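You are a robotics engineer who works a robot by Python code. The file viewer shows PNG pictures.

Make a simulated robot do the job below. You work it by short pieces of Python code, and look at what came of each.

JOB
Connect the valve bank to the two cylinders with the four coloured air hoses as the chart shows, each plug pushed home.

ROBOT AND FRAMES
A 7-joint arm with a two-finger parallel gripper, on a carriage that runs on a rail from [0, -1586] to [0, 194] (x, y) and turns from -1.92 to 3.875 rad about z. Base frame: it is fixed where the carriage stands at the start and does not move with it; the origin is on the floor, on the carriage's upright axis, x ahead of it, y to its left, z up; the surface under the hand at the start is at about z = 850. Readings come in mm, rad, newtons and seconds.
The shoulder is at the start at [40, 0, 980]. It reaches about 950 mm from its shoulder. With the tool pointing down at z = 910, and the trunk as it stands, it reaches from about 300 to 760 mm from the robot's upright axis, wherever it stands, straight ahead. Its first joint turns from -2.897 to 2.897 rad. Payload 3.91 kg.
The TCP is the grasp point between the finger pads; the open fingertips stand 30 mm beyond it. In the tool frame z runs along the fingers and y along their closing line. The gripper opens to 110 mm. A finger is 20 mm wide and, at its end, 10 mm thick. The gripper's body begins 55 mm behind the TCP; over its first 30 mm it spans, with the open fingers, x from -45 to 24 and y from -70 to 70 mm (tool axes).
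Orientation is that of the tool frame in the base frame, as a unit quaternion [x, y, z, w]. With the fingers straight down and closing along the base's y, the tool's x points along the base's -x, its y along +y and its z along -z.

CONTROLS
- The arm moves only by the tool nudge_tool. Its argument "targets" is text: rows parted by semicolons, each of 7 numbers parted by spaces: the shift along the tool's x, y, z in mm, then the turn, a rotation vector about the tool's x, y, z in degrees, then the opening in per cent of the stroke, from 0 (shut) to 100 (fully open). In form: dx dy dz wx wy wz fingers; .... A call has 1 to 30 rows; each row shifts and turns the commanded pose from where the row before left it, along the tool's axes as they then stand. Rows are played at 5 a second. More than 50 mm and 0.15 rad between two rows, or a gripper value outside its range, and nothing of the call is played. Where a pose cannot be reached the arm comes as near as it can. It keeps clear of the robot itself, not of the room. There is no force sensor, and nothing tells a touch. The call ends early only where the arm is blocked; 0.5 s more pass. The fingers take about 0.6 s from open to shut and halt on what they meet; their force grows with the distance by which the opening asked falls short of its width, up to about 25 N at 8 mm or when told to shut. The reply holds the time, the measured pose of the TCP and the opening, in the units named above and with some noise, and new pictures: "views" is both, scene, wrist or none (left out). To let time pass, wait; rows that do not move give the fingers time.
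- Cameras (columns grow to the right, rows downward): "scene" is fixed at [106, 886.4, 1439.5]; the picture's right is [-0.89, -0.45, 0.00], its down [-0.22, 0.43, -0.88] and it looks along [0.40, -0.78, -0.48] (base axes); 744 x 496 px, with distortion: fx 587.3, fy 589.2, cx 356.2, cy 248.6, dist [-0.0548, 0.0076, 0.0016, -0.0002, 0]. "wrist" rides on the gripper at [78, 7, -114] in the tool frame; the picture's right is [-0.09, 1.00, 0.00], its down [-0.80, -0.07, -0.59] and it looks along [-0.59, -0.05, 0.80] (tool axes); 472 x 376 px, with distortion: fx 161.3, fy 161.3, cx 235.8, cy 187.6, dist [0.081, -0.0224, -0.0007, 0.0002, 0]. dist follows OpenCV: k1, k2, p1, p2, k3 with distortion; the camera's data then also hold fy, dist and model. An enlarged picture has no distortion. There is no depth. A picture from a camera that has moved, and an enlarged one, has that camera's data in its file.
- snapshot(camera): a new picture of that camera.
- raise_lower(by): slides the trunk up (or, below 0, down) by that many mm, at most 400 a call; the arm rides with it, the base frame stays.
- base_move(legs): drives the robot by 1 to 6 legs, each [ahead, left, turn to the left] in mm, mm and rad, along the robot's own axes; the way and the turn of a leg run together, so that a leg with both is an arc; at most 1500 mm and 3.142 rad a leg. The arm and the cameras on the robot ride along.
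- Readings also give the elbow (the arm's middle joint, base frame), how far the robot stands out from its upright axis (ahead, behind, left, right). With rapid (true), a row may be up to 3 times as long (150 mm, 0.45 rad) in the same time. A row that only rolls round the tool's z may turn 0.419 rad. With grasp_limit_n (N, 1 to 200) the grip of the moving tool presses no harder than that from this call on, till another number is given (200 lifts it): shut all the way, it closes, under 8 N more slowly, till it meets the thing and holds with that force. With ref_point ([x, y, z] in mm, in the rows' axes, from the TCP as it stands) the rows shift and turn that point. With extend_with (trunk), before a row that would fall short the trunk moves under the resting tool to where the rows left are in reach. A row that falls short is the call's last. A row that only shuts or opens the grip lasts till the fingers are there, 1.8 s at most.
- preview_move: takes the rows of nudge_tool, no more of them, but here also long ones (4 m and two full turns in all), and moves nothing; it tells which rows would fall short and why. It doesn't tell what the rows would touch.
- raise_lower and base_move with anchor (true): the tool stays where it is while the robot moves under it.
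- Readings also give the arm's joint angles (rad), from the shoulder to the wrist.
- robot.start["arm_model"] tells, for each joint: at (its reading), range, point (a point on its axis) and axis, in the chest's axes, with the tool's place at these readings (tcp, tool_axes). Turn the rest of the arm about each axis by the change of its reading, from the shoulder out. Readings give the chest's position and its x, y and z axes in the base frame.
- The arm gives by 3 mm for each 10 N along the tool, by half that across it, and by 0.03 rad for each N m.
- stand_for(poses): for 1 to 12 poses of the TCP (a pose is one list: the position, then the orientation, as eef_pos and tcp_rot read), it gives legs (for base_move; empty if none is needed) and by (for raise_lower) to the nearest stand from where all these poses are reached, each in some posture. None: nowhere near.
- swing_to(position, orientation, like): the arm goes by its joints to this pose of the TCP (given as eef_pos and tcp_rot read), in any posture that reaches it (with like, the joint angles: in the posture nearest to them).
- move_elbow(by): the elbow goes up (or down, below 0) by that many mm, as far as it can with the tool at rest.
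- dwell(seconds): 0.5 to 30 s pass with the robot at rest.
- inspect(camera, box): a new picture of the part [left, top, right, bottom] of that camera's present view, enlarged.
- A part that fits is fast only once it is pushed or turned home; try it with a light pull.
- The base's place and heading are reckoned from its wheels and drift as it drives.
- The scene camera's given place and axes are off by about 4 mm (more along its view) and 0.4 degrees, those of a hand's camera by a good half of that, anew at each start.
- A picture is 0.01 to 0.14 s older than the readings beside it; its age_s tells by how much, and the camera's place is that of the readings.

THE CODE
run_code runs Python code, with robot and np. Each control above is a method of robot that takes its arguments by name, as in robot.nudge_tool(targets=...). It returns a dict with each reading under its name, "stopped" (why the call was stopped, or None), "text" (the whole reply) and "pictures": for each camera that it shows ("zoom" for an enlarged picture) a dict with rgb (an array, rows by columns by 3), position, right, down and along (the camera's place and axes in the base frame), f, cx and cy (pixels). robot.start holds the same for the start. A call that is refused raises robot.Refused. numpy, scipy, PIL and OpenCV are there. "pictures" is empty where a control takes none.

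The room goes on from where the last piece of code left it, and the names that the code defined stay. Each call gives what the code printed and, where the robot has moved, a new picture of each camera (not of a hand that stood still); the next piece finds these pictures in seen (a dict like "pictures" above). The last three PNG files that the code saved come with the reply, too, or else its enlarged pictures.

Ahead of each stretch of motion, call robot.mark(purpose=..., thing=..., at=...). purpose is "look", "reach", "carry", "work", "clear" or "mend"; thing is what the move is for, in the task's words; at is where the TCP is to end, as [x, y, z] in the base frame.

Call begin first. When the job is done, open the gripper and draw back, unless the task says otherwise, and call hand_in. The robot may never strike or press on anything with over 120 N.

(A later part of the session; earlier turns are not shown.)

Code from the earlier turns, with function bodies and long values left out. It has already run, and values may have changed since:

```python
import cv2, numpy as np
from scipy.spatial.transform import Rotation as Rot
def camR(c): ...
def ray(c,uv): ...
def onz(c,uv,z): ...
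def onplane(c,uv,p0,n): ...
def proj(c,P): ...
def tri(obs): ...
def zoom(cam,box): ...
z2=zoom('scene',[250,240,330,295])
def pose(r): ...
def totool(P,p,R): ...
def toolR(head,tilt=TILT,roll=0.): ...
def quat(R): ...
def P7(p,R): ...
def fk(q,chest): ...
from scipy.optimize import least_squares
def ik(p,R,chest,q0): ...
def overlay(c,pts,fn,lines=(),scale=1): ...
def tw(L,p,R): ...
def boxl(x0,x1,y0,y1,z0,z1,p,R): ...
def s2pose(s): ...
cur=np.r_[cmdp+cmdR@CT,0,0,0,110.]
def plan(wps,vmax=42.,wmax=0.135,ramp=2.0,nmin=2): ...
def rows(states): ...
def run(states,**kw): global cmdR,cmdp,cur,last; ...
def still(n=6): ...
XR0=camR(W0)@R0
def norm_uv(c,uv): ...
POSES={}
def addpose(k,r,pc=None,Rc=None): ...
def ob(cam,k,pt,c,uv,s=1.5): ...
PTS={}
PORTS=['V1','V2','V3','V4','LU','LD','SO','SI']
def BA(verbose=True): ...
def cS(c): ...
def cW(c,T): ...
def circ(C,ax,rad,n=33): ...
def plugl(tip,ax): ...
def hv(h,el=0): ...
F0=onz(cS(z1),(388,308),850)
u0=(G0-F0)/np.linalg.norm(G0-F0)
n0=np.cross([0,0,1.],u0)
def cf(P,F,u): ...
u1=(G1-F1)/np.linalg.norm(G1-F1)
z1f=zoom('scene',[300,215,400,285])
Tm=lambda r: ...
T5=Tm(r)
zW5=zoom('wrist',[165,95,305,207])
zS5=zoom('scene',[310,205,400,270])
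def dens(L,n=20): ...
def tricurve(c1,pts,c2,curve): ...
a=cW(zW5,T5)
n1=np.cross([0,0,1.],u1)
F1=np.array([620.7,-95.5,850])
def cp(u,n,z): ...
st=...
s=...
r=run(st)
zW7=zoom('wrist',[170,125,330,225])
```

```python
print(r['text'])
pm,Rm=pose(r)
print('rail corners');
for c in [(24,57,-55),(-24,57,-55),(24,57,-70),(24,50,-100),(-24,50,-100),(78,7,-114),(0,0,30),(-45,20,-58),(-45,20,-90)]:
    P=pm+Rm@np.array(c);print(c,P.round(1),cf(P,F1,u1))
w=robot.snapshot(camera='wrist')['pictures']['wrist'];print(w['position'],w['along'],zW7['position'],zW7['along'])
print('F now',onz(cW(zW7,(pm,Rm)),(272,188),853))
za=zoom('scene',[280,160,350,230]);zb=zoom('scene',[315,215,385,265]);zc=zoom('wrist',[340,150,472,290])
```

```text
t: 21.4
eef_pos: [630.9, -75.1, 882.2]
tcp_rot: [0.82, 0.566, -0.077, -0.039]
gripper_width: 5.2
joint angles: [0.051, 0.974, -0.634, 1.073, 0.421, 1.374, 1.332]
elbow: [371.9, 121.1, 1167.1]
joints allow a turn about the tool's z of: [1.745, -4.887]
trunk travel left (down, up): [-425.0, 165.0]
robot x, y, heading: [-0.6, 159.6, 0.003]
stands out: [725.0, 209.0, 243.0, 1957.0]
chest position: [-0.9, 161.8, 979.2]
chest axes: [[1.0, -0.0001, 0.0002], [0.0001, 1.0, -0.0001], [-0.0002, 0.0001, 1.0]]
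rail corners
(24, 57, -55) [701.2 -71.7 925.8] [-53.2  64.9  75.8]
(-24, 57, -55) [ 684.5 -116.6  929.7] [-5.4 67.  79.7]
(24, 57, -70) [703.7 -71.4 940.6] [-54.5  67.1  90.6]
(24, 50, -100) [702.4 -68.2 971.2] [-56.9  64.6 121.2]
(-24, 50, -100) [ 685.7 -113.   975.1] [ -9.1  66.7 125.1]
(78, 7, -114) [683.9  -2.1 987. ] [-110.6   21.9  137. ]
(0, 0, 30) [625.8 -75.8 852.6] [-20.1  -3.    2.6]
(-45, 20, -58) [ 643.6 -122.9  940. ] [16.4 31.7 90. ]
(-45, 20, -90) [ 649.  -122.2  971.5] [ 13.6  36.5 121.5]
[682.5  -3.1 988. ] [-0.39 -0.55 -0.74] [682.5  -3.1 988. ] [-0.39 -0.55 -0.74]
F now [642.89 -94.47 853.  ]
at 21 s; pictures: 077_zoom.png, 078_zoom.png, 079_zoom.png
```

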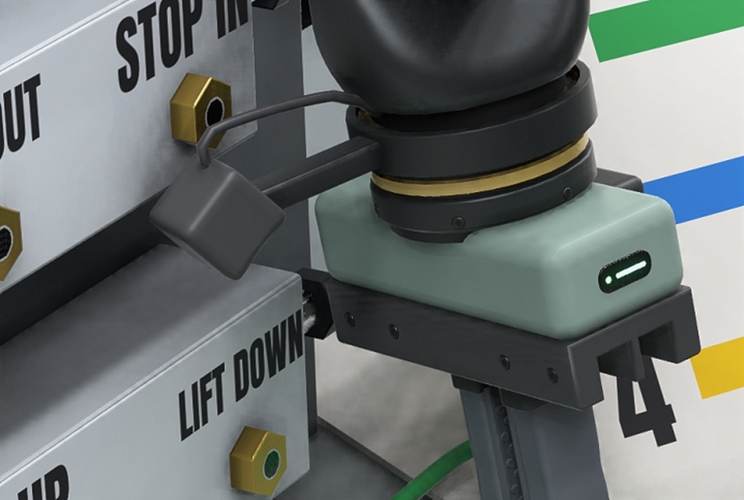

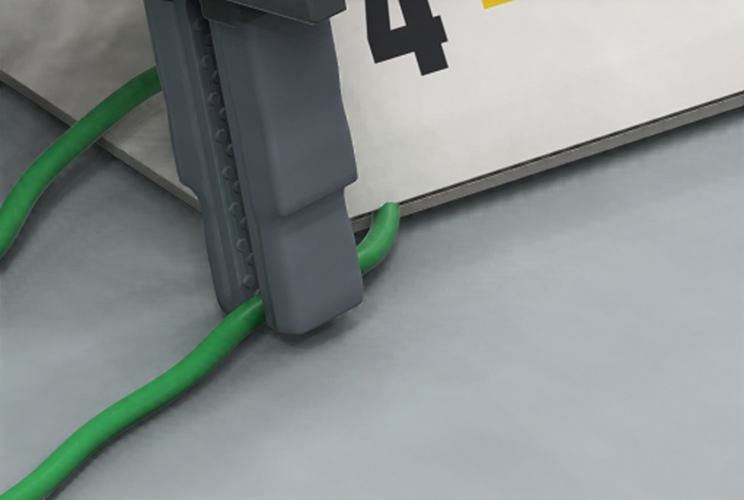

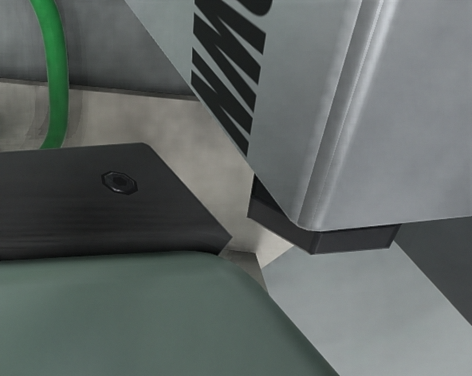

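```python
BOX=[(704,770,198,420,885,960),(710,770,205,412,960,1008),(704,770,-64,127,885,951),(704,770,-45,126,999,1062),(715,755,-90,-60,900,936),(715,755,-70,-40,1012,1048),(762,840,-75,460,850,1125)]
for n in PORTS:
    P=PTS[n];BOX.append((696,705,P[1]-11,P[1]+11,P[2]-11,P[2]+11))
def gpts(w):
    G=[]
    def box(x0,x1,y0,y1,z0,z1,k=5):
        return [(x,y,z,0) for x in np.linspace(x0,x1,k) for y in np.linspace(y0,y1,2*k-1) for z in np.linspace(z0,z1,k)]
    d=dict(rail=box(-24,24,-58,58,-72,-55),body=box(-24,24,-52,52,-102,-70),bump=box(-45,-24,-22,22,-95,-56))
    d['fingers']=box(-10,10,w/2,w/2+10,0,30,3)+box(-10,10,-w/2-10,-w/2,0,30,3)+box(-11,11,w/2,w/2+16,-55,0,3)+box(-11,11,-w/2-16,-w/2,-55,0,3)
    cc=np.array([78,7,-114.])-15*XR0[2];d['cam']=[tuple(cc)+(27,),(55,5,-130,12),(85,7,-150,8)]
    d['flange']=[(46*np.cos(t),46*np.sin(t),z,0) for t in np.linspace(0,2*np.pi,24) for z in (-103,-120,-138)]
    d['wrist']=[(0,0,-170,50),(0,0,-205,62)]
    return {k:np.array(v,float) for k,v in d.items()}
def clear(states,extra=(),show=True):
    best={}
    for i,s in enumerate(states):
        p,R=s2pose(s) if len(s)==7 else s
        for k,G in gpts(max(s[6],13) if len(s)==7 else 6).items():
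            Q=G[:,:3]@R.T+p
            for b in list(BOX)+list(extra):
                lo=np.array(b[0::2]);hi=np.array(b[1::2]);D=np.maximum(lo-Q,Q-hi)
                dd=(np.linalg.norm(np.maximum(D,0),axis=1)+np.minimum(D.max(1),0)-G[:,3]).min()
                if dd<best.get(k,(1e9,))[0]:best[k]=(round(dd,1),i)
            if k!='fingers':
                dd=(Q[:,2]-G[:,3]).min()-850
                if dd<best.get('table',(1e9,))[0]:best['table']=(round(dd,1),i)
    if show:print({k:(float(v[0]),v[1]) for k,v in best.items()})
clear([(pm,Rm)]);clear([cur])
st=plan([[612,-78,859,-104,7,-3,0]],vmax=10,wmax=0.06)
clear(st[-1:])
robot.mark(purpose='mend',thing='green hose caught in the chart',at=[612,-75,885])
r=run(st)
S8=cS(seen['scene']);T8=Tm(r)
zW8=zoom('wrist',[170,125,330,225]);zS8=zoom('scene',[290,165,410,265]);zS8b=zoom('scene',[390,160,510,240])
```

```text
{'rail': (7.7, 0), 'table': (75.6, 0), 'body': (6.5, 0), 'bump': (62.6, 0), 'fingers': (42.9, 0), 'cam': (-13.8, 0), 'flange': (12.3, 0), 'wrist': (-11.1, 0)}
{'rail': (11.7, 0), 'table': (78.3, 0), 'body': (14.3, 0), 'bump': (66.3, 0), 'fingers': (41.0, 0), 'cam': (-23.1, 0), 'flange': (19.7, 0), 'wrist': (6.3, 0)}
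{'rail': (22.8, 0), 'table': (84.2, 0), 'body': (28.8, 0), 'bump': (77.4, 0), 'fingers': (61.7, 0), 'cam': (21.5, 0), 'flange': (35.6, 0), 'wrist': (17.5, 0)}
n 7 t 23.2 stopped None pinch [611.9 -78.1 858.7] err [-0.2 -0.1 -0.2] rot [-0.01 -0.17  0.07] w 5.2 q [-0.014, 0.864, -0.646, 1.288, 0.38, 1.155, 1.199] chest [-0.8, 161.8, 979.3]
at 23 s; pictures: scene, wrist, 081_zoom.png, 082_zoom.png, 083_zoom.png
```

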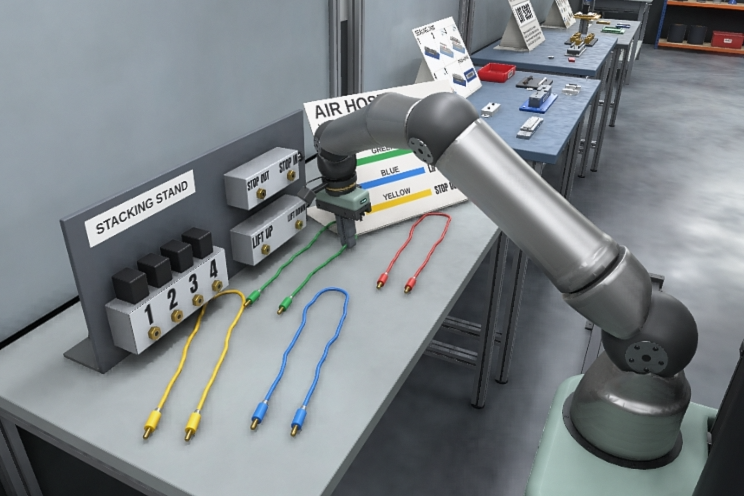

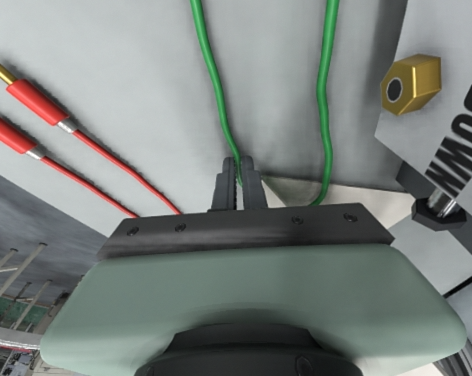

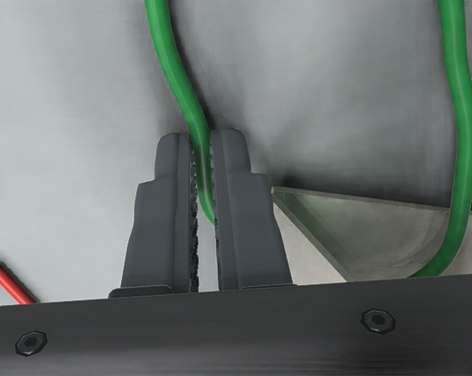

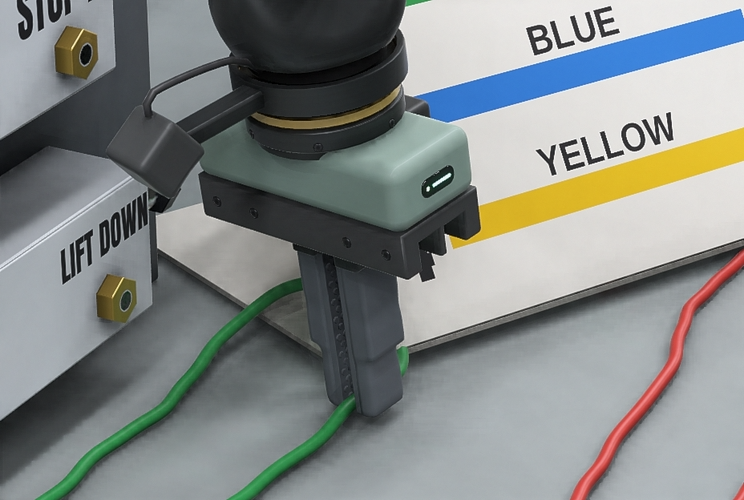

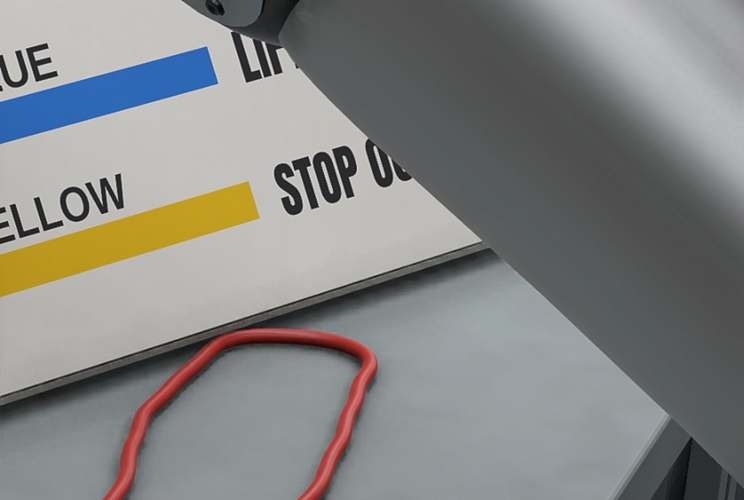

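```python
A=[onz(cS(zS8),uv,850) for uv in [(420,352),(600,293)]]+[onz(cS(zS8b),uv,850) for uv in [(0,405),(490,247)]]
print(A)
u2=(A[-1]-A[0])/np.linalg.norm(A[-1]-A[0]);print(np.degrees(np.arctan2(u2[1],u2[0])))
B=[onz(cS(zS8),uv,850) for uv in [(160,253),(320,353)]];print(B,np.degrees(np.arctan2(*(B[0]-B[1])[1::-1])))
a=cW(zW8,T8)
F2=onz(a,(272,187),853);print(F2,onz(a,(445,207),853));F2[2]=850
print('entry',cf(onz(cS(zS8),(405,350),856),F2,u2),'pinch',cf(cur[:3],F2,u2))
print('board edge',cf(onplane(a,(345,278),F2,u2),F2,u2))
```

```text
[array([ 614.9 , -139.64,  850.  ]), array([ 568.46, -229.56,  850.  ]), array([ 576.51, -216.89,  850.  ]), array([ 459.59, -439.48,  850.  ])]
-117.3828210656576
[array([ 767.72, -173.71,  850.  ]), array([ 653.23, -118.68,  850.  ])] -25.66793071969663
[ 629.8  -101.23  853.  ] [ 686.21 -128.36  853.  ]
entry [29.9  0.3  6. ] pinch [-12.4 -26.5   9. ]
board edge [-0.  19.1 41.2]
at 23 s; pictures: none, as the robot has not moved
```

```python
st=plan([[572,-76,862,-108,8,-18,0]],vmax=14,wmax=0.07)
clear(st)
robot.mark(purpose='mend',thing='green hose caught in the chart',at=list(s2pose(st[-1])[0]))
r=run(st)
def chartlook():
    global zWc,zSc,zSd,Tc
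    Tc=Tm(last)
    zWc=zoom('wrist',[190,135,320,225]);zSc=zoom('scene',[305,180,425,270]);zSd=zoom('scene',[400,160,520,240])
chartlook()
```

```text
{'rail': (23.8, 0), 'table': (68.1, 5), 'body': (29.5, 0), 'bump': (78.3, 0), 'fingers': (62.9, 0), 'cam': (19.6, 3), 'flange': (35.6, 0), 'wrist': (1.2, 5)}
n 6 t 24.8 stopped None pinch [572.2 -76.1 862.3] err [ 0.2 -0.2  0.2] rot [ 0.14  0.04 -0.04] w 5.2 q [0.023, 0.941, -0.66, 1.169, 0.319, 1.457, 1.251] chest [-0.6, 161.8, 979.3]
at 25 s; pictures: scene, wrist, 086_zoom.png, 087_zoom.png, 088_zoom.png
```

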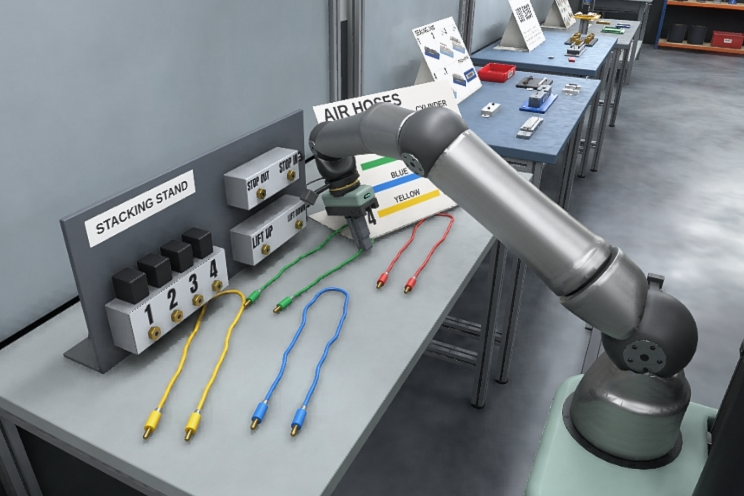

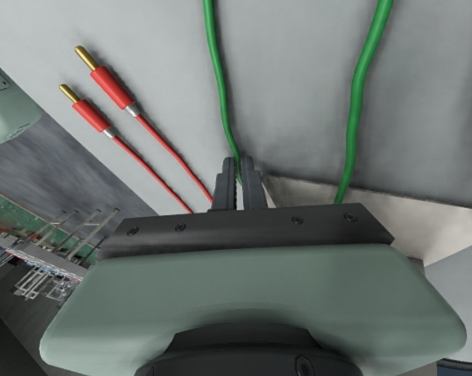

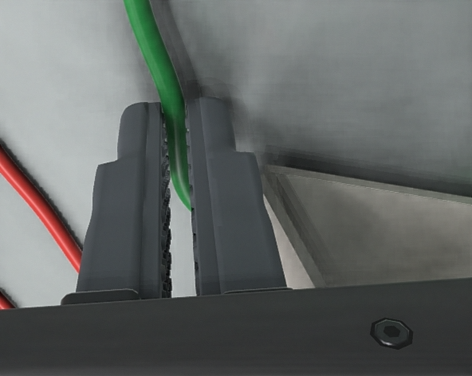

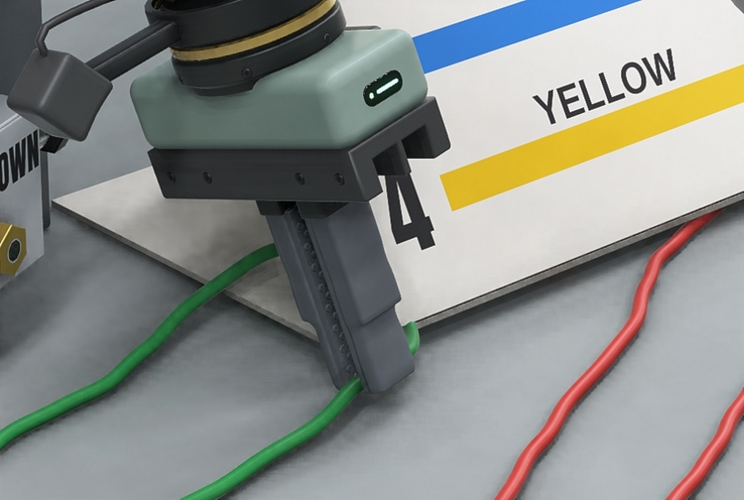

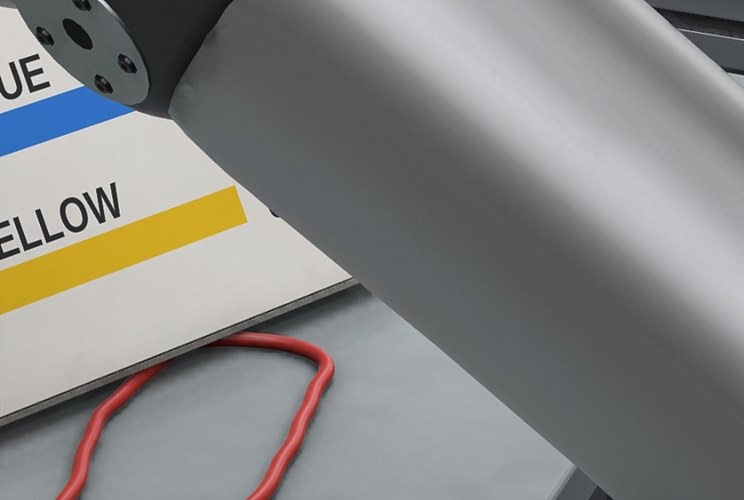

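```python
_g=gpts
def gpts(w):
    d=_g(w);d['wrist']=np.array([(0,0,-170,46),(0,0,-205,50.)]);return d
def lever(tilt,z=None,C=np.array([-24,40,-55.])):
    p,R=s2pose(cur);Q=p+R@C
    s=cur.copy();s[4]=tilt
    if z:s[2]=z
    p2,R2=s2pose(s);s[:2]+=(Q-(p2+R2@C))[:2];return s
s=lever(-2,860.5);print(s)
st=plan([s],vmax=8,wmax=0.04);clear(st)
robot.mark(purpose='mend',thing='green hose caught in the chart',at=list(s2pose(st[-1])[0]))
r=run(st);chartlook()
```

```text
[ 577.59  -62.63  860.5  -108.     -2.    -18.      0.  ]
{'rail': (39.9, 6), 'table': (68.3, 0), 'body': (38.7, 0), 'bump': (90.6, 0), 'fingers': (79.8, 6), 'cam': (14.2, 6), 'flange': (39.6, 0), 'wrist': (13.9, 0)}
n 7 t 26.6 stopped None pinch [577.2 -62.6 861.7] err [-0.3  0.2  1.2] rot [-0.4   0.07  0.43] w 5.4 q [0.093, 0.93, -0.595, 1.152, 0.419, 1.503, 1.229] chest [-0.7, 161.7, 979.3]
at 27 s; pictures: scene, wrist, 091_zoom.png, 092_zoom.png, 093_zoom.png
```

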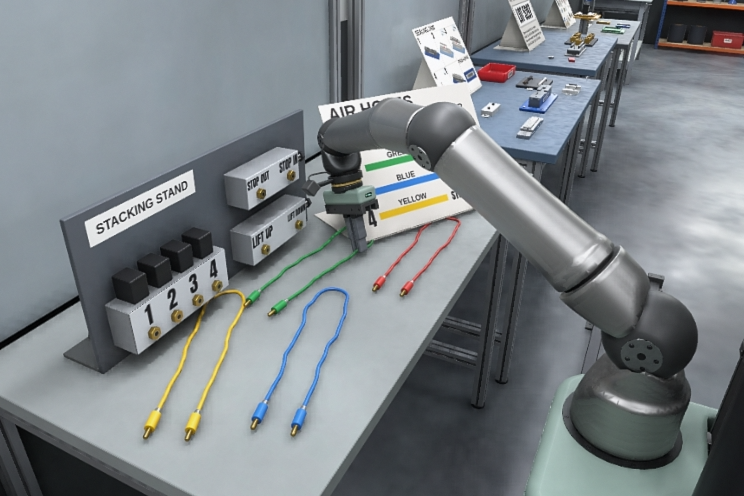

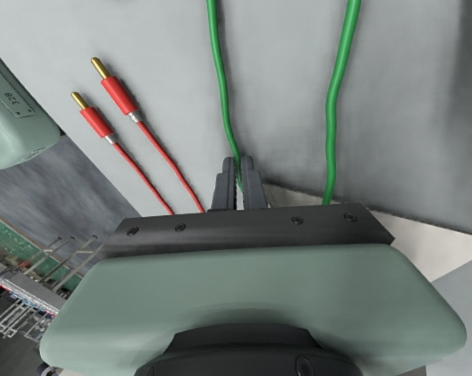

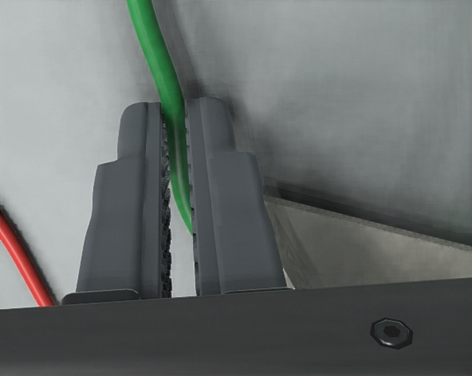

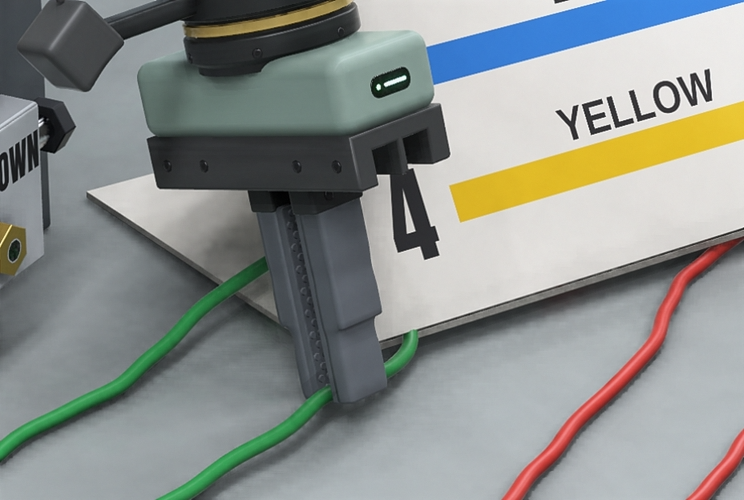

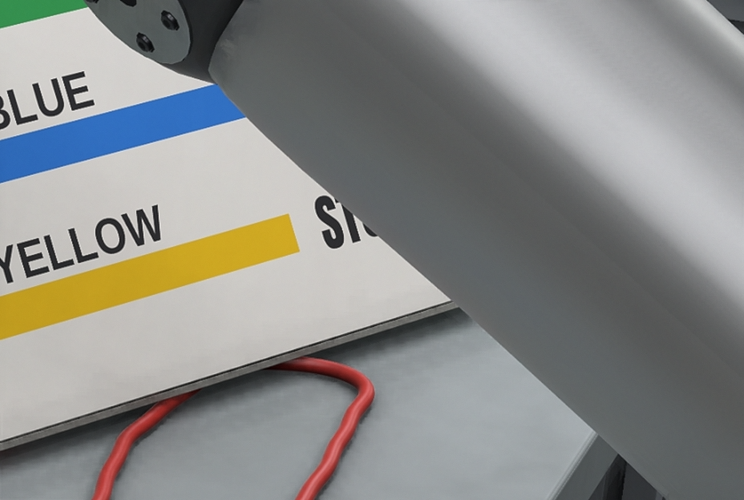

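```python
zCh0=cS(dict(f=1717.0,cx=360.6,cy=569.0))
up=np.array([0,0,1.])
# board plane in the first picture
sl=np.array([0,148.3,260.5]);sl/=np.linalg.norm(sl)
Rc0=np.c_[u0,n0,up];nb=np.cross(u0,Rc0@sl)
CH={}
for n,uv in dict(TL=(181,122),TR=(443,28),BR=(571,316),BL=(351,473),yTL=(368,391),yBL=(375,407),yTR=(477,320),yBR=(483,336),bTL=(339,333),bBL=(346,349),bTR=(452,265),bBR=(458,281)).items():
    CH[n]=Rc0.T@(onplane(zCh0,uv,F0+[0,0,3.6],nb)-F0);print(n,CH[n])
def chartpose(obs,x0=None):
    def f(x):
        R=Rot.from_euler('ZYX',x[3:6],degrees=True).as_matrix()
        return np.concatenate([(proj(c,x[:3]+R@CH[n])-uv)*(1 if c['f']>1000 else 2) for c,n,uv in obs])
    s=least_squares(f,[600,-100,850,-115,0,0] if x0 is None else x0);print('chart F',s.x[:3],'yaw,pitch,roll',s.x[3:],'res',s.fun.round(0));return s.x
zT=zoom('scene',[300,70,490,200])
```

```text
TL [ -0.51 148.18 263.89]
TR [420.19 147.53 262.74]
BR [424.25  -0.18   3.28]
BL [3.78 0.52 4.52]
yTL [70.33 23.98 45.73]
yBL [69.76 16.93 33.34]
yTR [265.34  23.61  45.08]
yBR [263.54  16.07  31.82]
bTL [67.92 50.1  91.61]
bBL [67.35 43.15 79.4 ]
bTR [264.82  50.42  92.17]
bBR [263.03  42.96  79.06]
at 27 s; pictures: 095_zoom.png
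```

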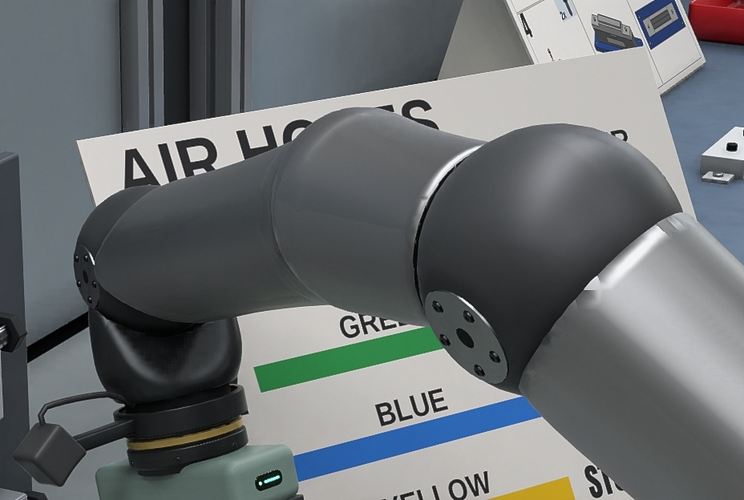

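```python
x=chartpose([(cS(zT),'TL',(78,140)),(cS(zT),'TR',(643,48)),(cS(zSc),'yTL',(450,186)),(cS(zSc),'yBL',(460,223)),(cS(zSd),'yTR',(289,214)),(cS(zSd),'yBR',(299,251))])
Rch=Rot.from_euler('ZYX',x[3:6],degrees=True).as_matrix()
pm,Rm=Tc
for c in [(0,0,27),(-24,57,-55),(-24,40,-55),(-24,20,-55),(-45,20,-58),(-24,50,-100),(-46,0,-110),(-32,32,-110)]:
    print(c,(Rch.T@(pm+Rm@np.array(c)-x[:3])).round(1))
print('entry',Rch.T@(onplane(cS(zSc),(414,332),x[:3]+Rch@[0,0,3.6],Rch@np.cross([1,0,0],sl))-x[:3]))
print('back corner',Rch.T@(onplane(cS(zSc),(87,192),x[:3]+Rch@[0,0,3],Rch[:,2])-x[:3]))
print('far corner',x[:3]+Rch@[420,0,0],x[:3]+Rch@[420,200,0],x[:3]+Rch@[0,200,0])
```

```text
chart F [594.71 -95.19 852.48] yaw,pitch,roll [-119.05   -0.09   -0.91] res [-1.  1.  0. -1.  1. -0.  0. -2.  1. -0. -2.  3.]
(0, 0, 27) [-17.8 -30.8   7.7]
(-24, 57, -55) [-7.  51.2 68.6]
(-24, 40, -55) [-3.9 35.3 73.6]
(-24, 20, -55) [-0.2 16.5 79.5]
(-45, 20, -58) [20.4 21.3 81.8]
(-24, 50, -100) [ -7.   57.9 113.7]
(-46, 0, -110) [ 23.6  18.  137.3]
(-32, 32, -110) [  3.9  45.4 128.3]
entry [35.4  -0.71  2.35]
back corner [ -3.25 181.33   3.  ]
far corner [ 390.76 -462.35  853.17] [ 565.58 -559.46  850.01] [ 769.52 -192.3   849.32]
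at 27 s; pictures: none, as the robot has not moved
```

```python
zg1=zoom('scene',[215,255,315,325]);zall=zoom('scene',[190,190,490,390])
```

```text
at 27 s; pictures: 096_zoom.png, 097_zoom.png
```

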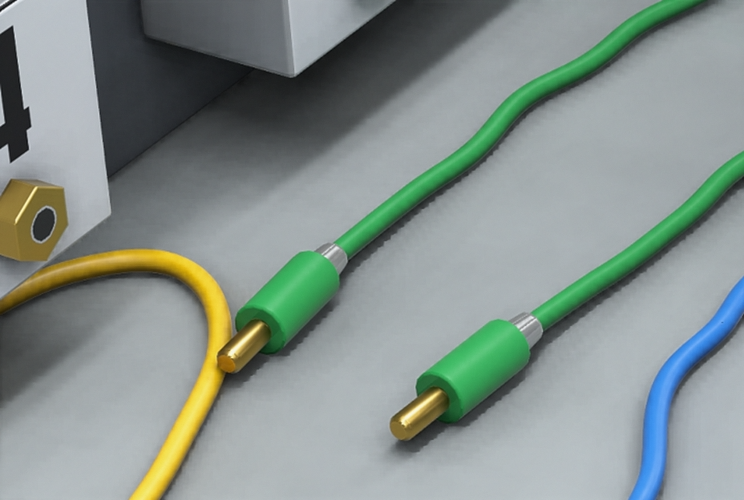

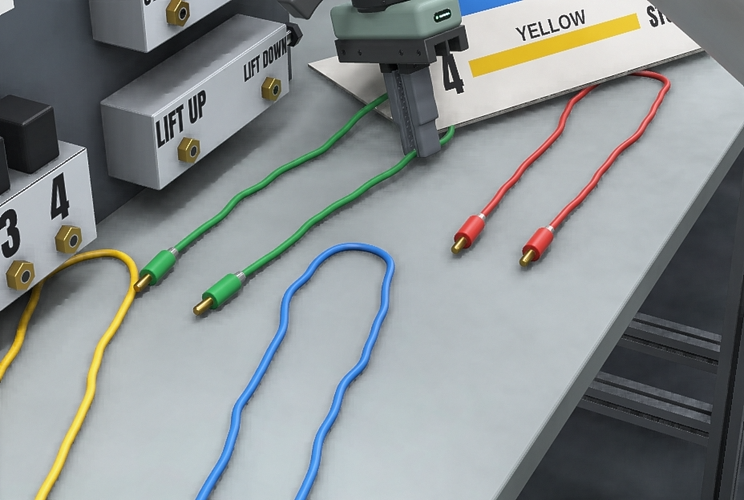

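```python
def plug_from(c,tip,fer):
    a=onz(c,tip,857.1);b=onz(c,fer,857.1);h=np.degrees(np.arctan2(*(a-b)[1::-1]));print('tip',a,'len',round(np.linalg.norm(a-b),1),'head',round(h,1));return a,h
t1,h1=plug_from(cS(zg1),(228,364),(337,253));t2,h2=plug_from(cS(zg1),(402,431),(532,323))
plug_from(cS(z2),(435,332),(568,217))
g=t1-hv(h1)*32.5;print(g)
for h,ro,ti in [(90,0,24),(80,0,24),(70,0,24),(60,0,24),(80,-6,24),(70,-6,24),(70,-10,24),(70,0,30),(70,-6,30)]:
    print(h,ro,ti,end=' ');clear([np.r_[g,h,ti,ro,30]])
print([onz(cS(zall),uv,853).round() for uv in [(180,245),(235,200),(320,150),(385,100)]])
```

```text
tip [667.04 206.69 857.1 ] len 54.1 head 95.8
tip [612.93 210.78 857.1 ] len 53.6 head 87.5
tip [638.47  79.98 857.1 ] len 54.0 head 89.9
[670.34 174.36 857.1 ]
90 0 24 {'rail': (-12.6, 0), 'table': (72.8, 0), 'body': (-11.8, 0), 'bump': (18.2, 0), 'fingers': (6.8, 0), 'cam': (15.9, 0), 'flange': (-10.7, 0), 'wrist': (-19.3, 0)}
80 0 24 {'rail': (-14.3, 0), 'table': (72.8, 0), 'body': (-9.1, 0), 'bump': (20.7, 0), 'fingers': (10.4, 0), 'cam': (39.5, 0), 'flange': (-0.8, 0), 'wrist': (-6.1, 0)}
70 0 24 {'rail': (-6.6, 0), 'table': (72.8, 0), 'body': (-2.5, 0), 'bump': (24.2, 0), 'fingers': (16.9, 0), 'cam': (62.4, 0), 'flange': (3.8, 0), 'wrist': (6.9, 0)}
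60 0 24 {'rail': (-2.1, 0), 'table': (72.8, 0), 'body': (1.7, 0), 'bump': (27.7, 0), 'fingers': (22.1, 0), 'cam': (78.8, 0), 'flange': (16.4, 0), 'wrist': (19.4, 0)}
80 -6 24 {'rail': (-7.2, 0), 'table': (66.4, 0), 'body': (-0.2, 0), 'bump': (25.9, 0), 'fingers': (18.0, 0), 'cam': (49.9, 0), 'flange': (9.5, 0), 'wrist': (12.1, 0)}
70 -6 24 {'rail': (-0.6, 0), 'table': (66.4, 0), 'body': (6.5, 0), 'bump': (26.7, 0), 'fingers': (22.0, 0), 'cam': (72.4, 0), 'flange': (20.0, 0), 'wrist': (24.8, 0)}
70 -10 24 {'rail': (4.3, 0), 'table': (61.7, 0), 'body': (13.1, 0), 'bump': (30.3, 0), 'fingers': (25.4, 0), 'cam': (79.0, 0), 'flange': (29.4, 0), 'wrist': (36.8, 0)}
70 0 30 {'rail': (-7.6, 0), 'table': (66.9, 0), 'body': (-2.9, 0), 'bump': (27.4, 0), 'fingers': (16.9, 0), 'cam': (65.1, 0), 'flange': (7.8, 0), 'wrist': (12.6, 0)}
70 -6 30 {'rail': (-0.2, 0), 'table': (60.5, 0), 'body': (6.5, 0), 'bump': (36.0, 0), 'fingers': (21.5, 0), 'cam': (73.9, 0), 'flange': (23.1, 0), 'wrist': (29.4, 0)}
[array([678., 139., 853.]), array([677.,  64., 853.]), array([659., -38., 853.]), array([ 654., -146.,  853.])]
at 27 s; pictures: none, as the robot has not moved
```

```python
def clear_min(s):
    p,R=s2pose(s);m=1e9
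    for k,G in gpts(s[6]).items():
        Q=G[:,:3]@R.T+p
        for b in BOX:
            lo=np.array(b[0::2]);hi=np.array(b[1::2]);D=np.maximum(lo-Q,Q-hi)
            m=min(m,(np.linalg.norm(np.maximum(D,0),axis=1)+np.minimum(D.max(1),0)-G[:,3]).min())
    return m
def finger_pts(s):
    p,R=s2pose(s);w=s[6]
    G=np.array([(x,sg*(w/2+y),z) for sg in(-1,1) for x in np.linspace(-10,10,6) for y in (0,5,9) for z in (15,20,25,30)]);return G@R.T+p
def plug_clear(s,tip,h):
    Q=finger_pts(s)-tip;t=-Q@hv(h);rad=np.linalg.norm((Q+np.outer(t,hv(h)))[:,:2],axis=1)
    rr=np.where(t<15,3.3,np.where(t<45,7.3,np.where(t<55,5.5,3.3)));return np.where(t<-3,30,rad-rr).min()
res=[]
for h in (50,55,60,65,70,75):
  for ro in (0,-3,-5):
    for w in (44,52,60,68):
      for px in range(652,672,2):
        for py in (168,174,180):
          s=np.array([px,py,857.5,h,24,ro,w]);s[2]+=851-finger_pts(s)[:,2].min()
          Q=finger_pts(s)
          if (Q[:72,0].mean()<g[0]+5): continue
          pc=plug_clear(s,t1,h1)
          if pc>=2.5 and plug_clear(s,t2,h2)>=1: res.append((round(clear_min(s),1),round(pc,1),s))
res.sort(key=lambda a:-a[0])
for ro in (0,-3,-5):
    for a in [a for a in res if a[2][5]==ro][:5]:print(a)
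for a in [a for a in res if a[2][3]>=65][:5]:print(a)
```

```text
(np.float64(8.3), np.float64(4.2), array([662.  , 180.  , 857.24,  50.  ,  24.  ,   0.  ,  68.  ]))
(np.float64(7.1), np.float64(2.7), array([664.  , 180.  , 857.24,  50.  ,  24.  ,   0.  ,  60.  ]))
(np.float64(7.1), np.float64(6.2), array([664.  , 180.  , 857.24,  50.  ,  24.  ,   0.  ,  68.  ]))
(np.float64(6.3), np.float64(4.7), array([666.  , 180.  , 857.24,  50.  ,  24.  ,   0.  ,  60.  ]))
(np.float64(6.3), np.float64(8.2), array([666.  , 180.  , 857.24,  50.  ,  24.  ,   0.  ,  68.  ]))
(np.float64(13.3), np.float64(3.9), array([662.  , 180.  , 859.48,  50.  ,  24.  ,  -3.  ,  68.  ]))
(np.float64(12.1), np.float64(2.6), array([664.  , 180.  , 859.27,  50.  ,  24.  ,  -3.  ,  60.  ]))
(np.float64(12.1), np.float64(5.9), array([664.  , 180.  , 859.48,  50.  ,  24.  ,  -3.  ,  68.  ]))
(np.float64(10.3), np.float64(4.6), array([666.  , 180.  , 859.27,  50.  ,  24.  ,  -3.  ,  60.  ]))
(np.float64(10.3), np.float64(7.9), array([666.  , 180.  , 859.48,  50.  ,  24.  ,  -3.  ,  68.  ]))
(np.float64(16.5), np.float64(3.7), array([662.  , 180.  , 860.96,  50.  ,  24.  ,  -5.  ,  68.  ]))
(np.float64(14.9), np.float64(5.7), array([664.  , 180.  , 860.96,  50.  ,  24.  ,  -5.  ,  68.  ]))
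(np.float64(13.0), np.float64(4.4), array([666.  , 180.  , 860.61,  50.  ,  24.  ,  -5.  ,  60.  ]))
(np.float64(13.0), np.float64(7.7), array([666.  , 180.  , 860.96,  50.  ,  24.  ,  -5.  ,  68.  ]))
(np.float64(12.8), np.float64(3.6), array([662.  , 180.  , 860.61,  60.  ,  24.  ,  -5.  ,  60.  ]))
(np.float64(9.3), np.float64(5.9), array([662.  , 180.  , 860.61,  65.  ,  24.  ,  -5.  ,  60.  ]))
(np.float64(8.1), np.float64(3.2), array([662.  , 174.  , 860.26,  65.  ,  24.  ,  -5.  ,  52.  ]))
(np.float64(8.1), np.float64(7.0), array([662.  , 174.  , 860.61,  65.  ,  24.  ,  -5.  ,  60.  ]))
(np.float64(7.5), np.float64(4.4), array([664.  , 180.  , 860.26,  65.  ,  24.  ,  -5.  ,  52.  ]))
(np.float64(7.5), np.float64(7.8), array([664.  , 180.  , 860.61,  65.  ,  24.  ,  -5.  ,  60.  ]))
at 27 s; pictures: none, as the robot has not moved
```

```python
robot.mark(purpose='clear',thing='green hose',at=[570,-35,930])
s=cur.copy();s[6]=20;s[4]=2;s[:3]+=[-1.5,-3,0]
r=run([s,s])
st=plan([[568,-45,895,-100,6,-9,24],[585,60,930,-20,14,-3,45],[650,172,895,58,24,-3,60]])
clear(st)
robot.mark(purpose='reach',thing='green hose plug',at=[655,170,884])
r=run(st)
T9=Tm(r);zW9=zoom('wrist',[150,90,330,215]);zS9=zoom('scene',[215,255,315,325]);zS9b=zoom('scene',[295,75,495,265])
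```

```text
n 2 t 27.2 stopped None pinch [575.5 -67.2 859.5] err [-0.6 -1.6 -1. ] rot [ 0.03  0.05 -0.11] w 20.2 q [0.065, 0.932, -0.618, 1.164, 0.384, 1.482, 1.243] chest [-0.7, 161.7, 979.3]
{'rail': (18.3, 24), 'table': (76.4, 0), 'body': (24.0, 24), 'bump': (52.8, 24), 'fingers': (25.0, 24), 'cam': (20.7, 0), 'flange': (39.4, 24), 'wrist': (24.6, 0)}
n 25 t 32.7 stopped None pinch [650.2 171.2 896.1] err [ 0.1 -0.8  1.1] rot [-0.15 -0.22  0.36] w 59.3 q [0.276, 0.579, 0.234, 1.6, 0.323, 0.763, -1.335] chest [-0.6, 161.8, 979.6]
at 33 s; pictures: scene, wrist, 100_zoom.png, 101_zoom.png, 102_zoom.png
```

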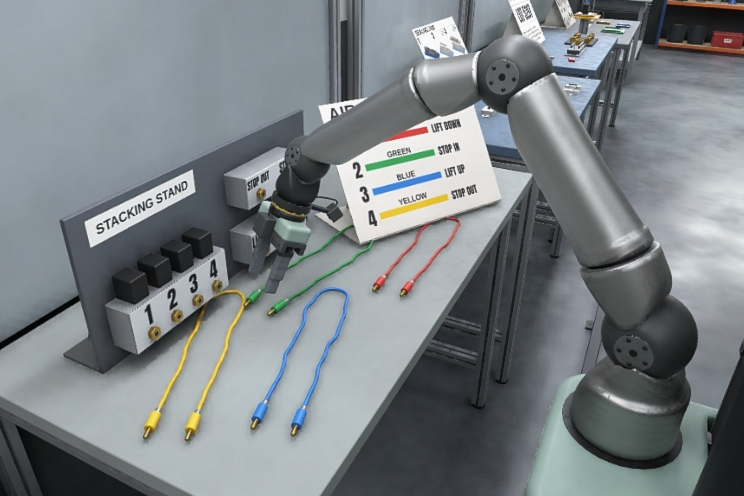

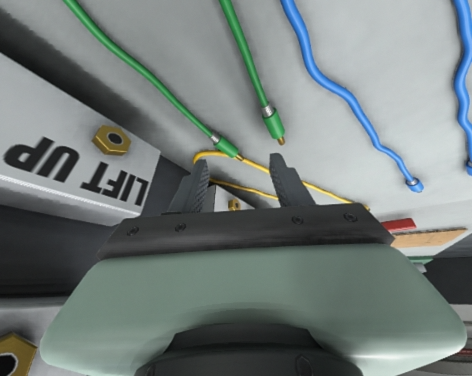

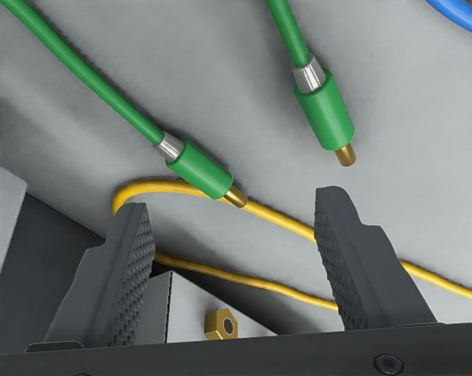

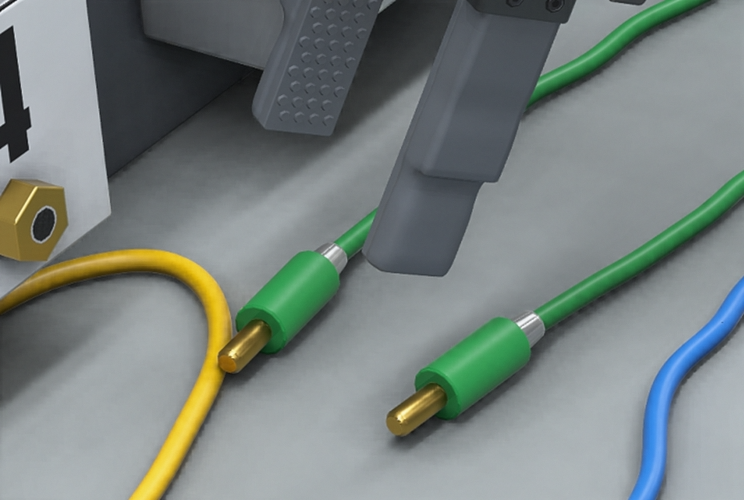

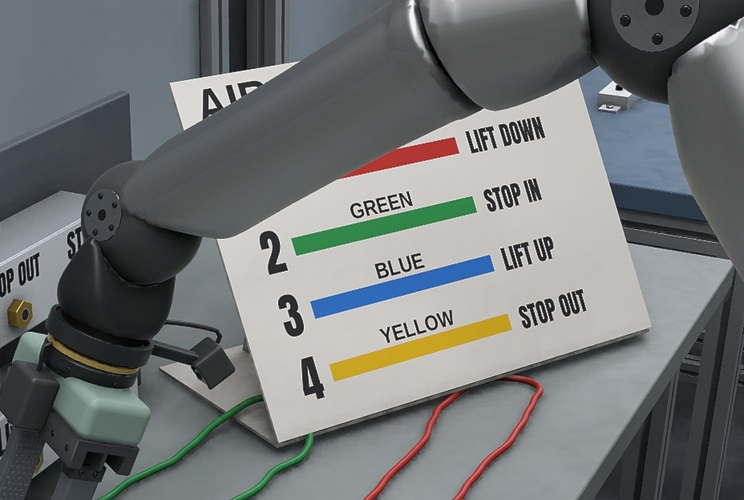

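```python
a=cW(zW9,T9)
print(tri([(a,(241,203)),(cS(zS9),(228,364))]),tri([(a,(160,139)),(cS(zS9),(337,253))]),tri([(a,(347,160)),(cS(zS9),(398,428))]))
print('V4',proj(a,PTS['V4']),'seen (228,326)')
POSES[9]=T9;ob('W',9,'V4',zW9,(228,326),1.0)
zl=zoom('wrist',[75,107,155,171])
print('LU',proj(cW(zl,T9),PTS['LU']))
st=plan([[662,178,872,58,24,-3,60],[663,179,859.3,58,24,-3,60]],vmax=16)
clear(st);print([round(plug_clear(s,t1,h1),1) for s in st])
```

```text
(array([668.71, 205.38, 856.35]), [array([ 0.8, -1.2]), array([-2. , -1.9])]) (array([672.27, 153.33, 857.55]), [array([ 0.2, -0.3]), array([-0.4, -0.3])]) (array([616.53, 208.46, 855.83]), [array([ 1.1, -1.5]), array([-2.6, -1.5])])
V4 [227.51 325.57] seen (228,326)
LU [224.97 181.35]
{'rail': (8.8, 3), 'table': (71.9, 4), 'body': (16.6, 4), 'bump': (29.3, 4), 'fingers': (17.8, 3), 'cam': (92.0, 2), 'flange': (30.3, 2), 'wrist': (38.9, 4)}
[np.float64(-3.3), np.float64(0.2), np.float64(4.1), np.float64(3.7), np.float64(3.8)]
at 33 s; pictures: 104_zoom.png
```

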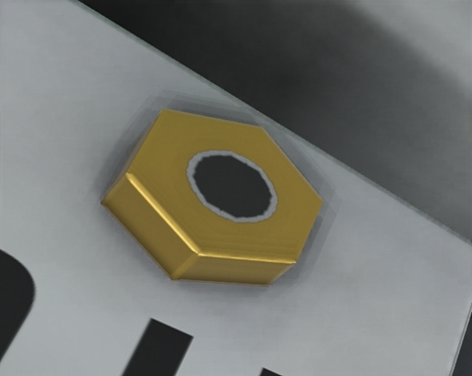

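```python
ob('W',9,'LU',zl,(232,186),2)
st=plan([[663,178,874,58,24,-3,60],[664,179,859.5,58,24,-3,60]],vmax=16)
save=cur.copy();cur=st[-1].copy()
st2=plan([[654,176,858.3,67,24,-1,42],[646,173,857.6,76,24,0,25]],vmax=8,wmax=0.08);cur=save
clear(st+st2);print([round(finger_pts(s)[:,2].min(),1) for s in st2])
r=run(st+st2)
zW10=zoom('wrist',[195,120,285,195]);zS10=zoom('scene',[225,255,315,320])
```

```text
{'rail': (8.0, 3), 'table': (72.1, 4), 'body': (15.0, 7), 'bump': (28.5, 4), 'fingers': (17.1, 2), 'cam': (73.0, 10), 'flange': (20.6, 10), 'wrist': (23.3, 10)}
[np.float64(851.3), np.float64(851.5), np.float64(851.5), np.float64(851.5), np.float64(851.4), np.float64(851.4)]
n 11 t 35.5 stopped None pinch [647.3 172.6 857.7] err [ 1.3 -0.3  0.2] rot [-0.15  0.01 -0.04] w 24.4 q [0.326, 0.716, 0.293, 1.489, 0.281, 0.92, -1.599] chest [-0.7, 161.7, 979.3]
at 36 s; pictures: scene, wrist, 106_zoom.png, 107_zoom.png
```

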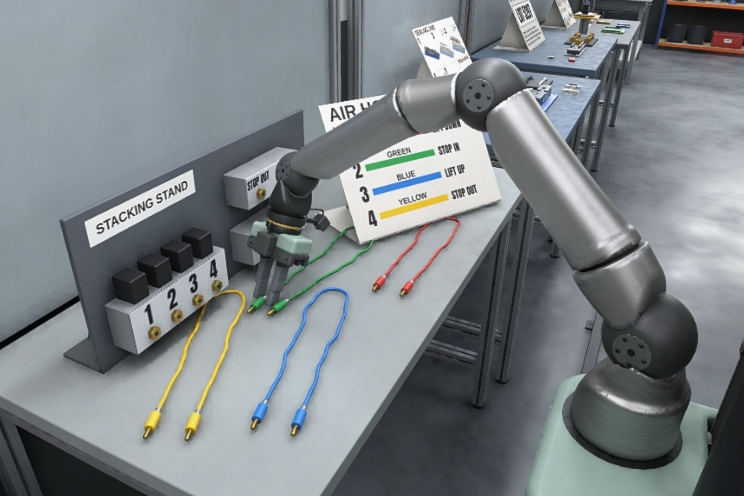

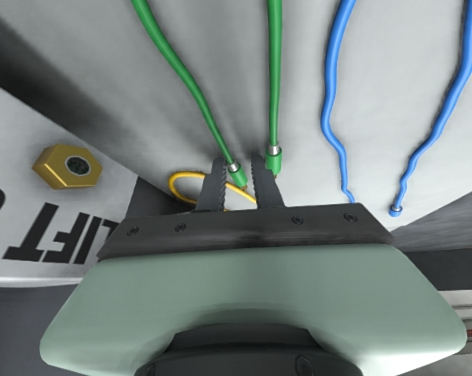

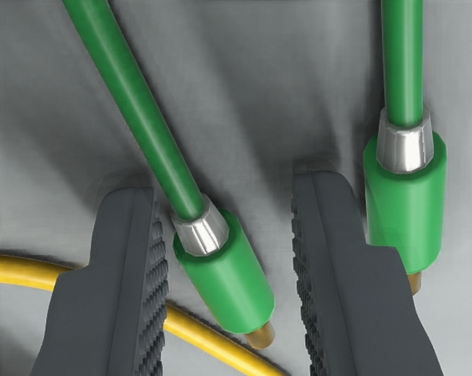

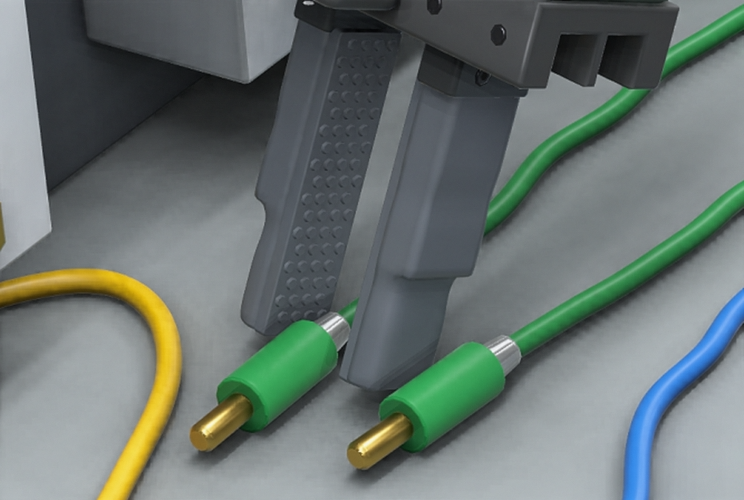

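```python
T10=Tm(last);a=cW(zW10,T10)
t1,h1=plug_from(cS(zS10),(203,440),(338,322))
print(tri([(a,(260,338)),(cS(zS10),(203,440))]),tri([(a,(190,207)),(cS(zS10),(338,322))]))
print(t1-hv(h1)*32.5,cur)
overlay(a,[],'o1.png',plugl(t1,hv(h1)),2)
for h in (76,80,84): clear([np.r_[(t1-hv(h1)*32.5)[:2]+[-1,0],857.6,h,24,0,20]])
```

```text
tip [650.61 219.53 857.1 ] len 53.7 head 90.7
(array([652.3 , 218.36, 856.43]), [array([ 2.3, -2.4]), array([-2.8, -2.2])]) (array([651.3 , 165.89, 857.18]), [array([ 0.2, -0.2]), array([-0.2, -0.1])])
[651.02 187.04 857.1 ] [646.  173.  857.6  76.   24.    0.   25. ]
{'rail': (8.9, 0), 'table': (73.3, 0), 'body': (15.2, 0), 'bump': (31.1, 0), 'fingers': (32.6, 0), 'cam': (69.0, 0), 'flange': (21.0, 0), 'wrist': (20.4, 0)}
{'rail': (5.6, 0), 'table': (73.3, 0), 'body': (11.7, 0), 'bump': (31.1, 0), 'fingers': (31.5, 0), 'cam': (59.6, 0), 'flange': (16.5, 0), 'wrist': (15.0, 0)}
{'rail': (2.0, 0), 'table': (73.3, 0), 'body': (8.4, 0), 'bump': (31.3, 0), 'fingers': (30.6, 0), 'cam': (50.2, 0), 'flange': (13.6, 0), 'wrist': (9.6, 0)}
at 36 s; pictures: o1.png
```

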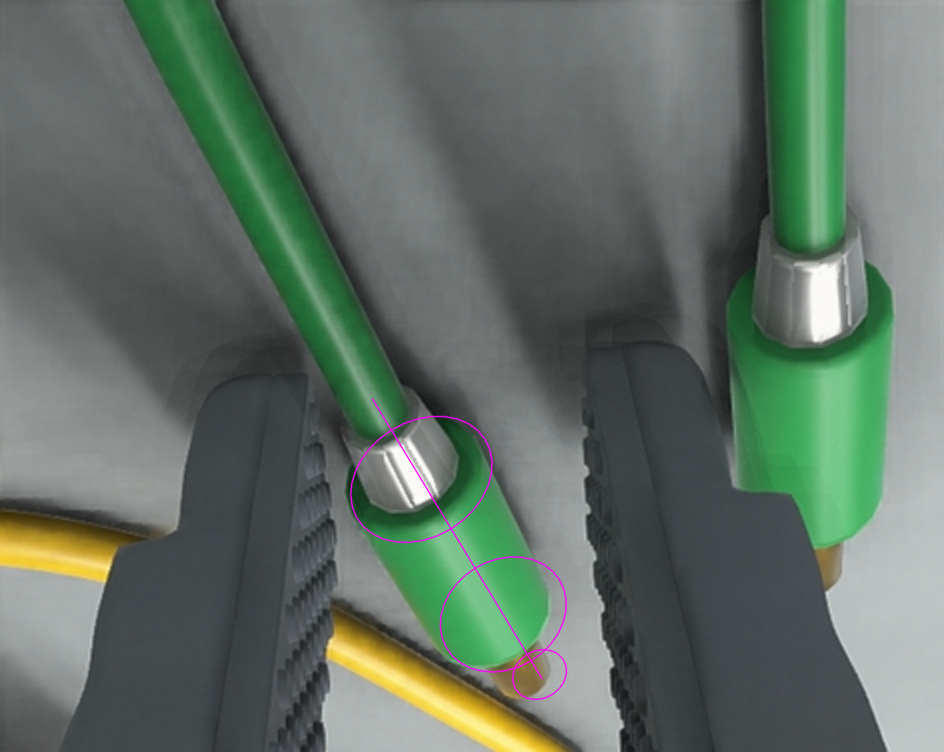

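```python
st=plan([[649.3,186,857.5,77,24,0,25]],vmax=10);clear(st)
r=run(st)
s=cur.copy();s[6]=0
r=run([s])
T11=Tm(last);zW11=zoom('wrist',[200,140,280,204]);zS11=zoom('scene',[225,265,305,320])
```

```text
{'rail': (8.6, 3), 'table': (73.2, 2), 'body': (14.9, 3), 'bump': (32.0, 3), 'fingers': (31.7, 3), 'cam': (67.4, 3), 'flange': (20.2, 3), 'wrist': (19.6, 3)}
n 4 t 36.7 stopped None pinch [650.7 186.5 857. ] err [ 1.4  0.6 -0.4] rot [-0.18  0.   -0.2 ] w 24.4 q [0.304, 0.723, 0.297, 1.477, 0.276, 0.92, -1.587] chest [-0.7, 161.7, 979.3]
n 1 t 37.2 stopped None pinch [650.6 186.9 857.3] err [ 1.4  0.9 -0.1] rot [-0.1   0.01  0.13] w 13.1 q [0.305, 0.724, 0.298, 1.475, 0.274, 0.922, -1.592] chest [-0.7, 161.8, 979.3]
at 37 s; pictures: scene, wrist, 111_zoom.png, 112_zoom.png
```

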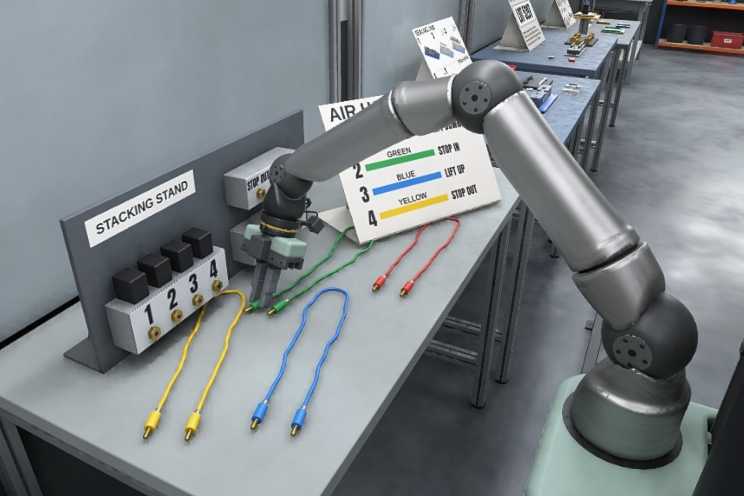

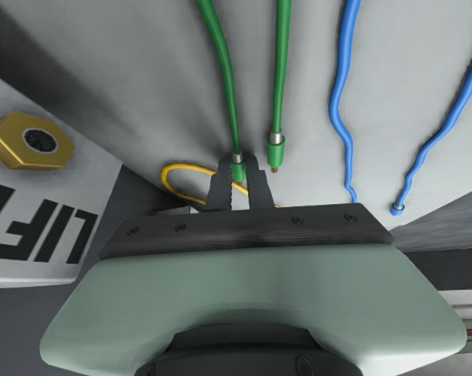

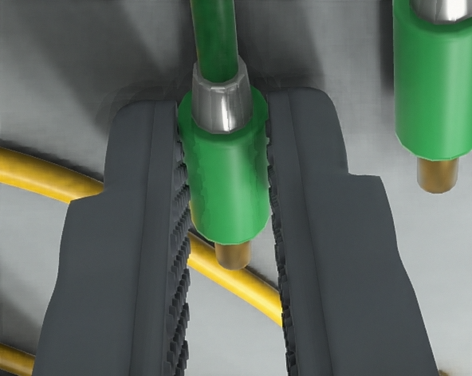

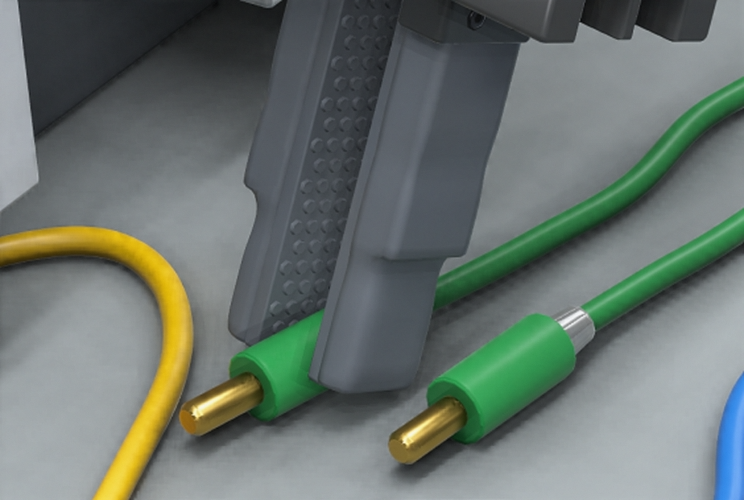

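```python
robot.mark(purpose='carry',thing='green hose plug to valve 2',at=[655,333,929])
st=plan([[640,200,880,70,24,0,0],[625,285,904,30,24,0,0]],vmax=24,wmax=0.12);clear(st)
r=run(st)
zS12=zoom('scene',[270,75,520,275])
```

```text
{'rail': (11.7, 0), 'table': (77.6, 0), 'body': (17.9, 0), 'bump': (33.3, 0), 'fingers': (37.0, 0), 'cam': (72.3, 0), 'flange': (23.6, 0), 'wrist': (23.8, 0)}
n 10 t 39.5 stopped None pinch [625.5 285.4 904.4] err [0.5 0.5 0.4] rot [-0.17 -0.08  0.42] w 13.0 q [-0.136, 0.457, 0.023, 1.763, 0.269, 0.546, -0.579] chest [-0.8, 161.8, 979.3]
at 40 s; pictures: scene, wrist, 115_zoom.png
```

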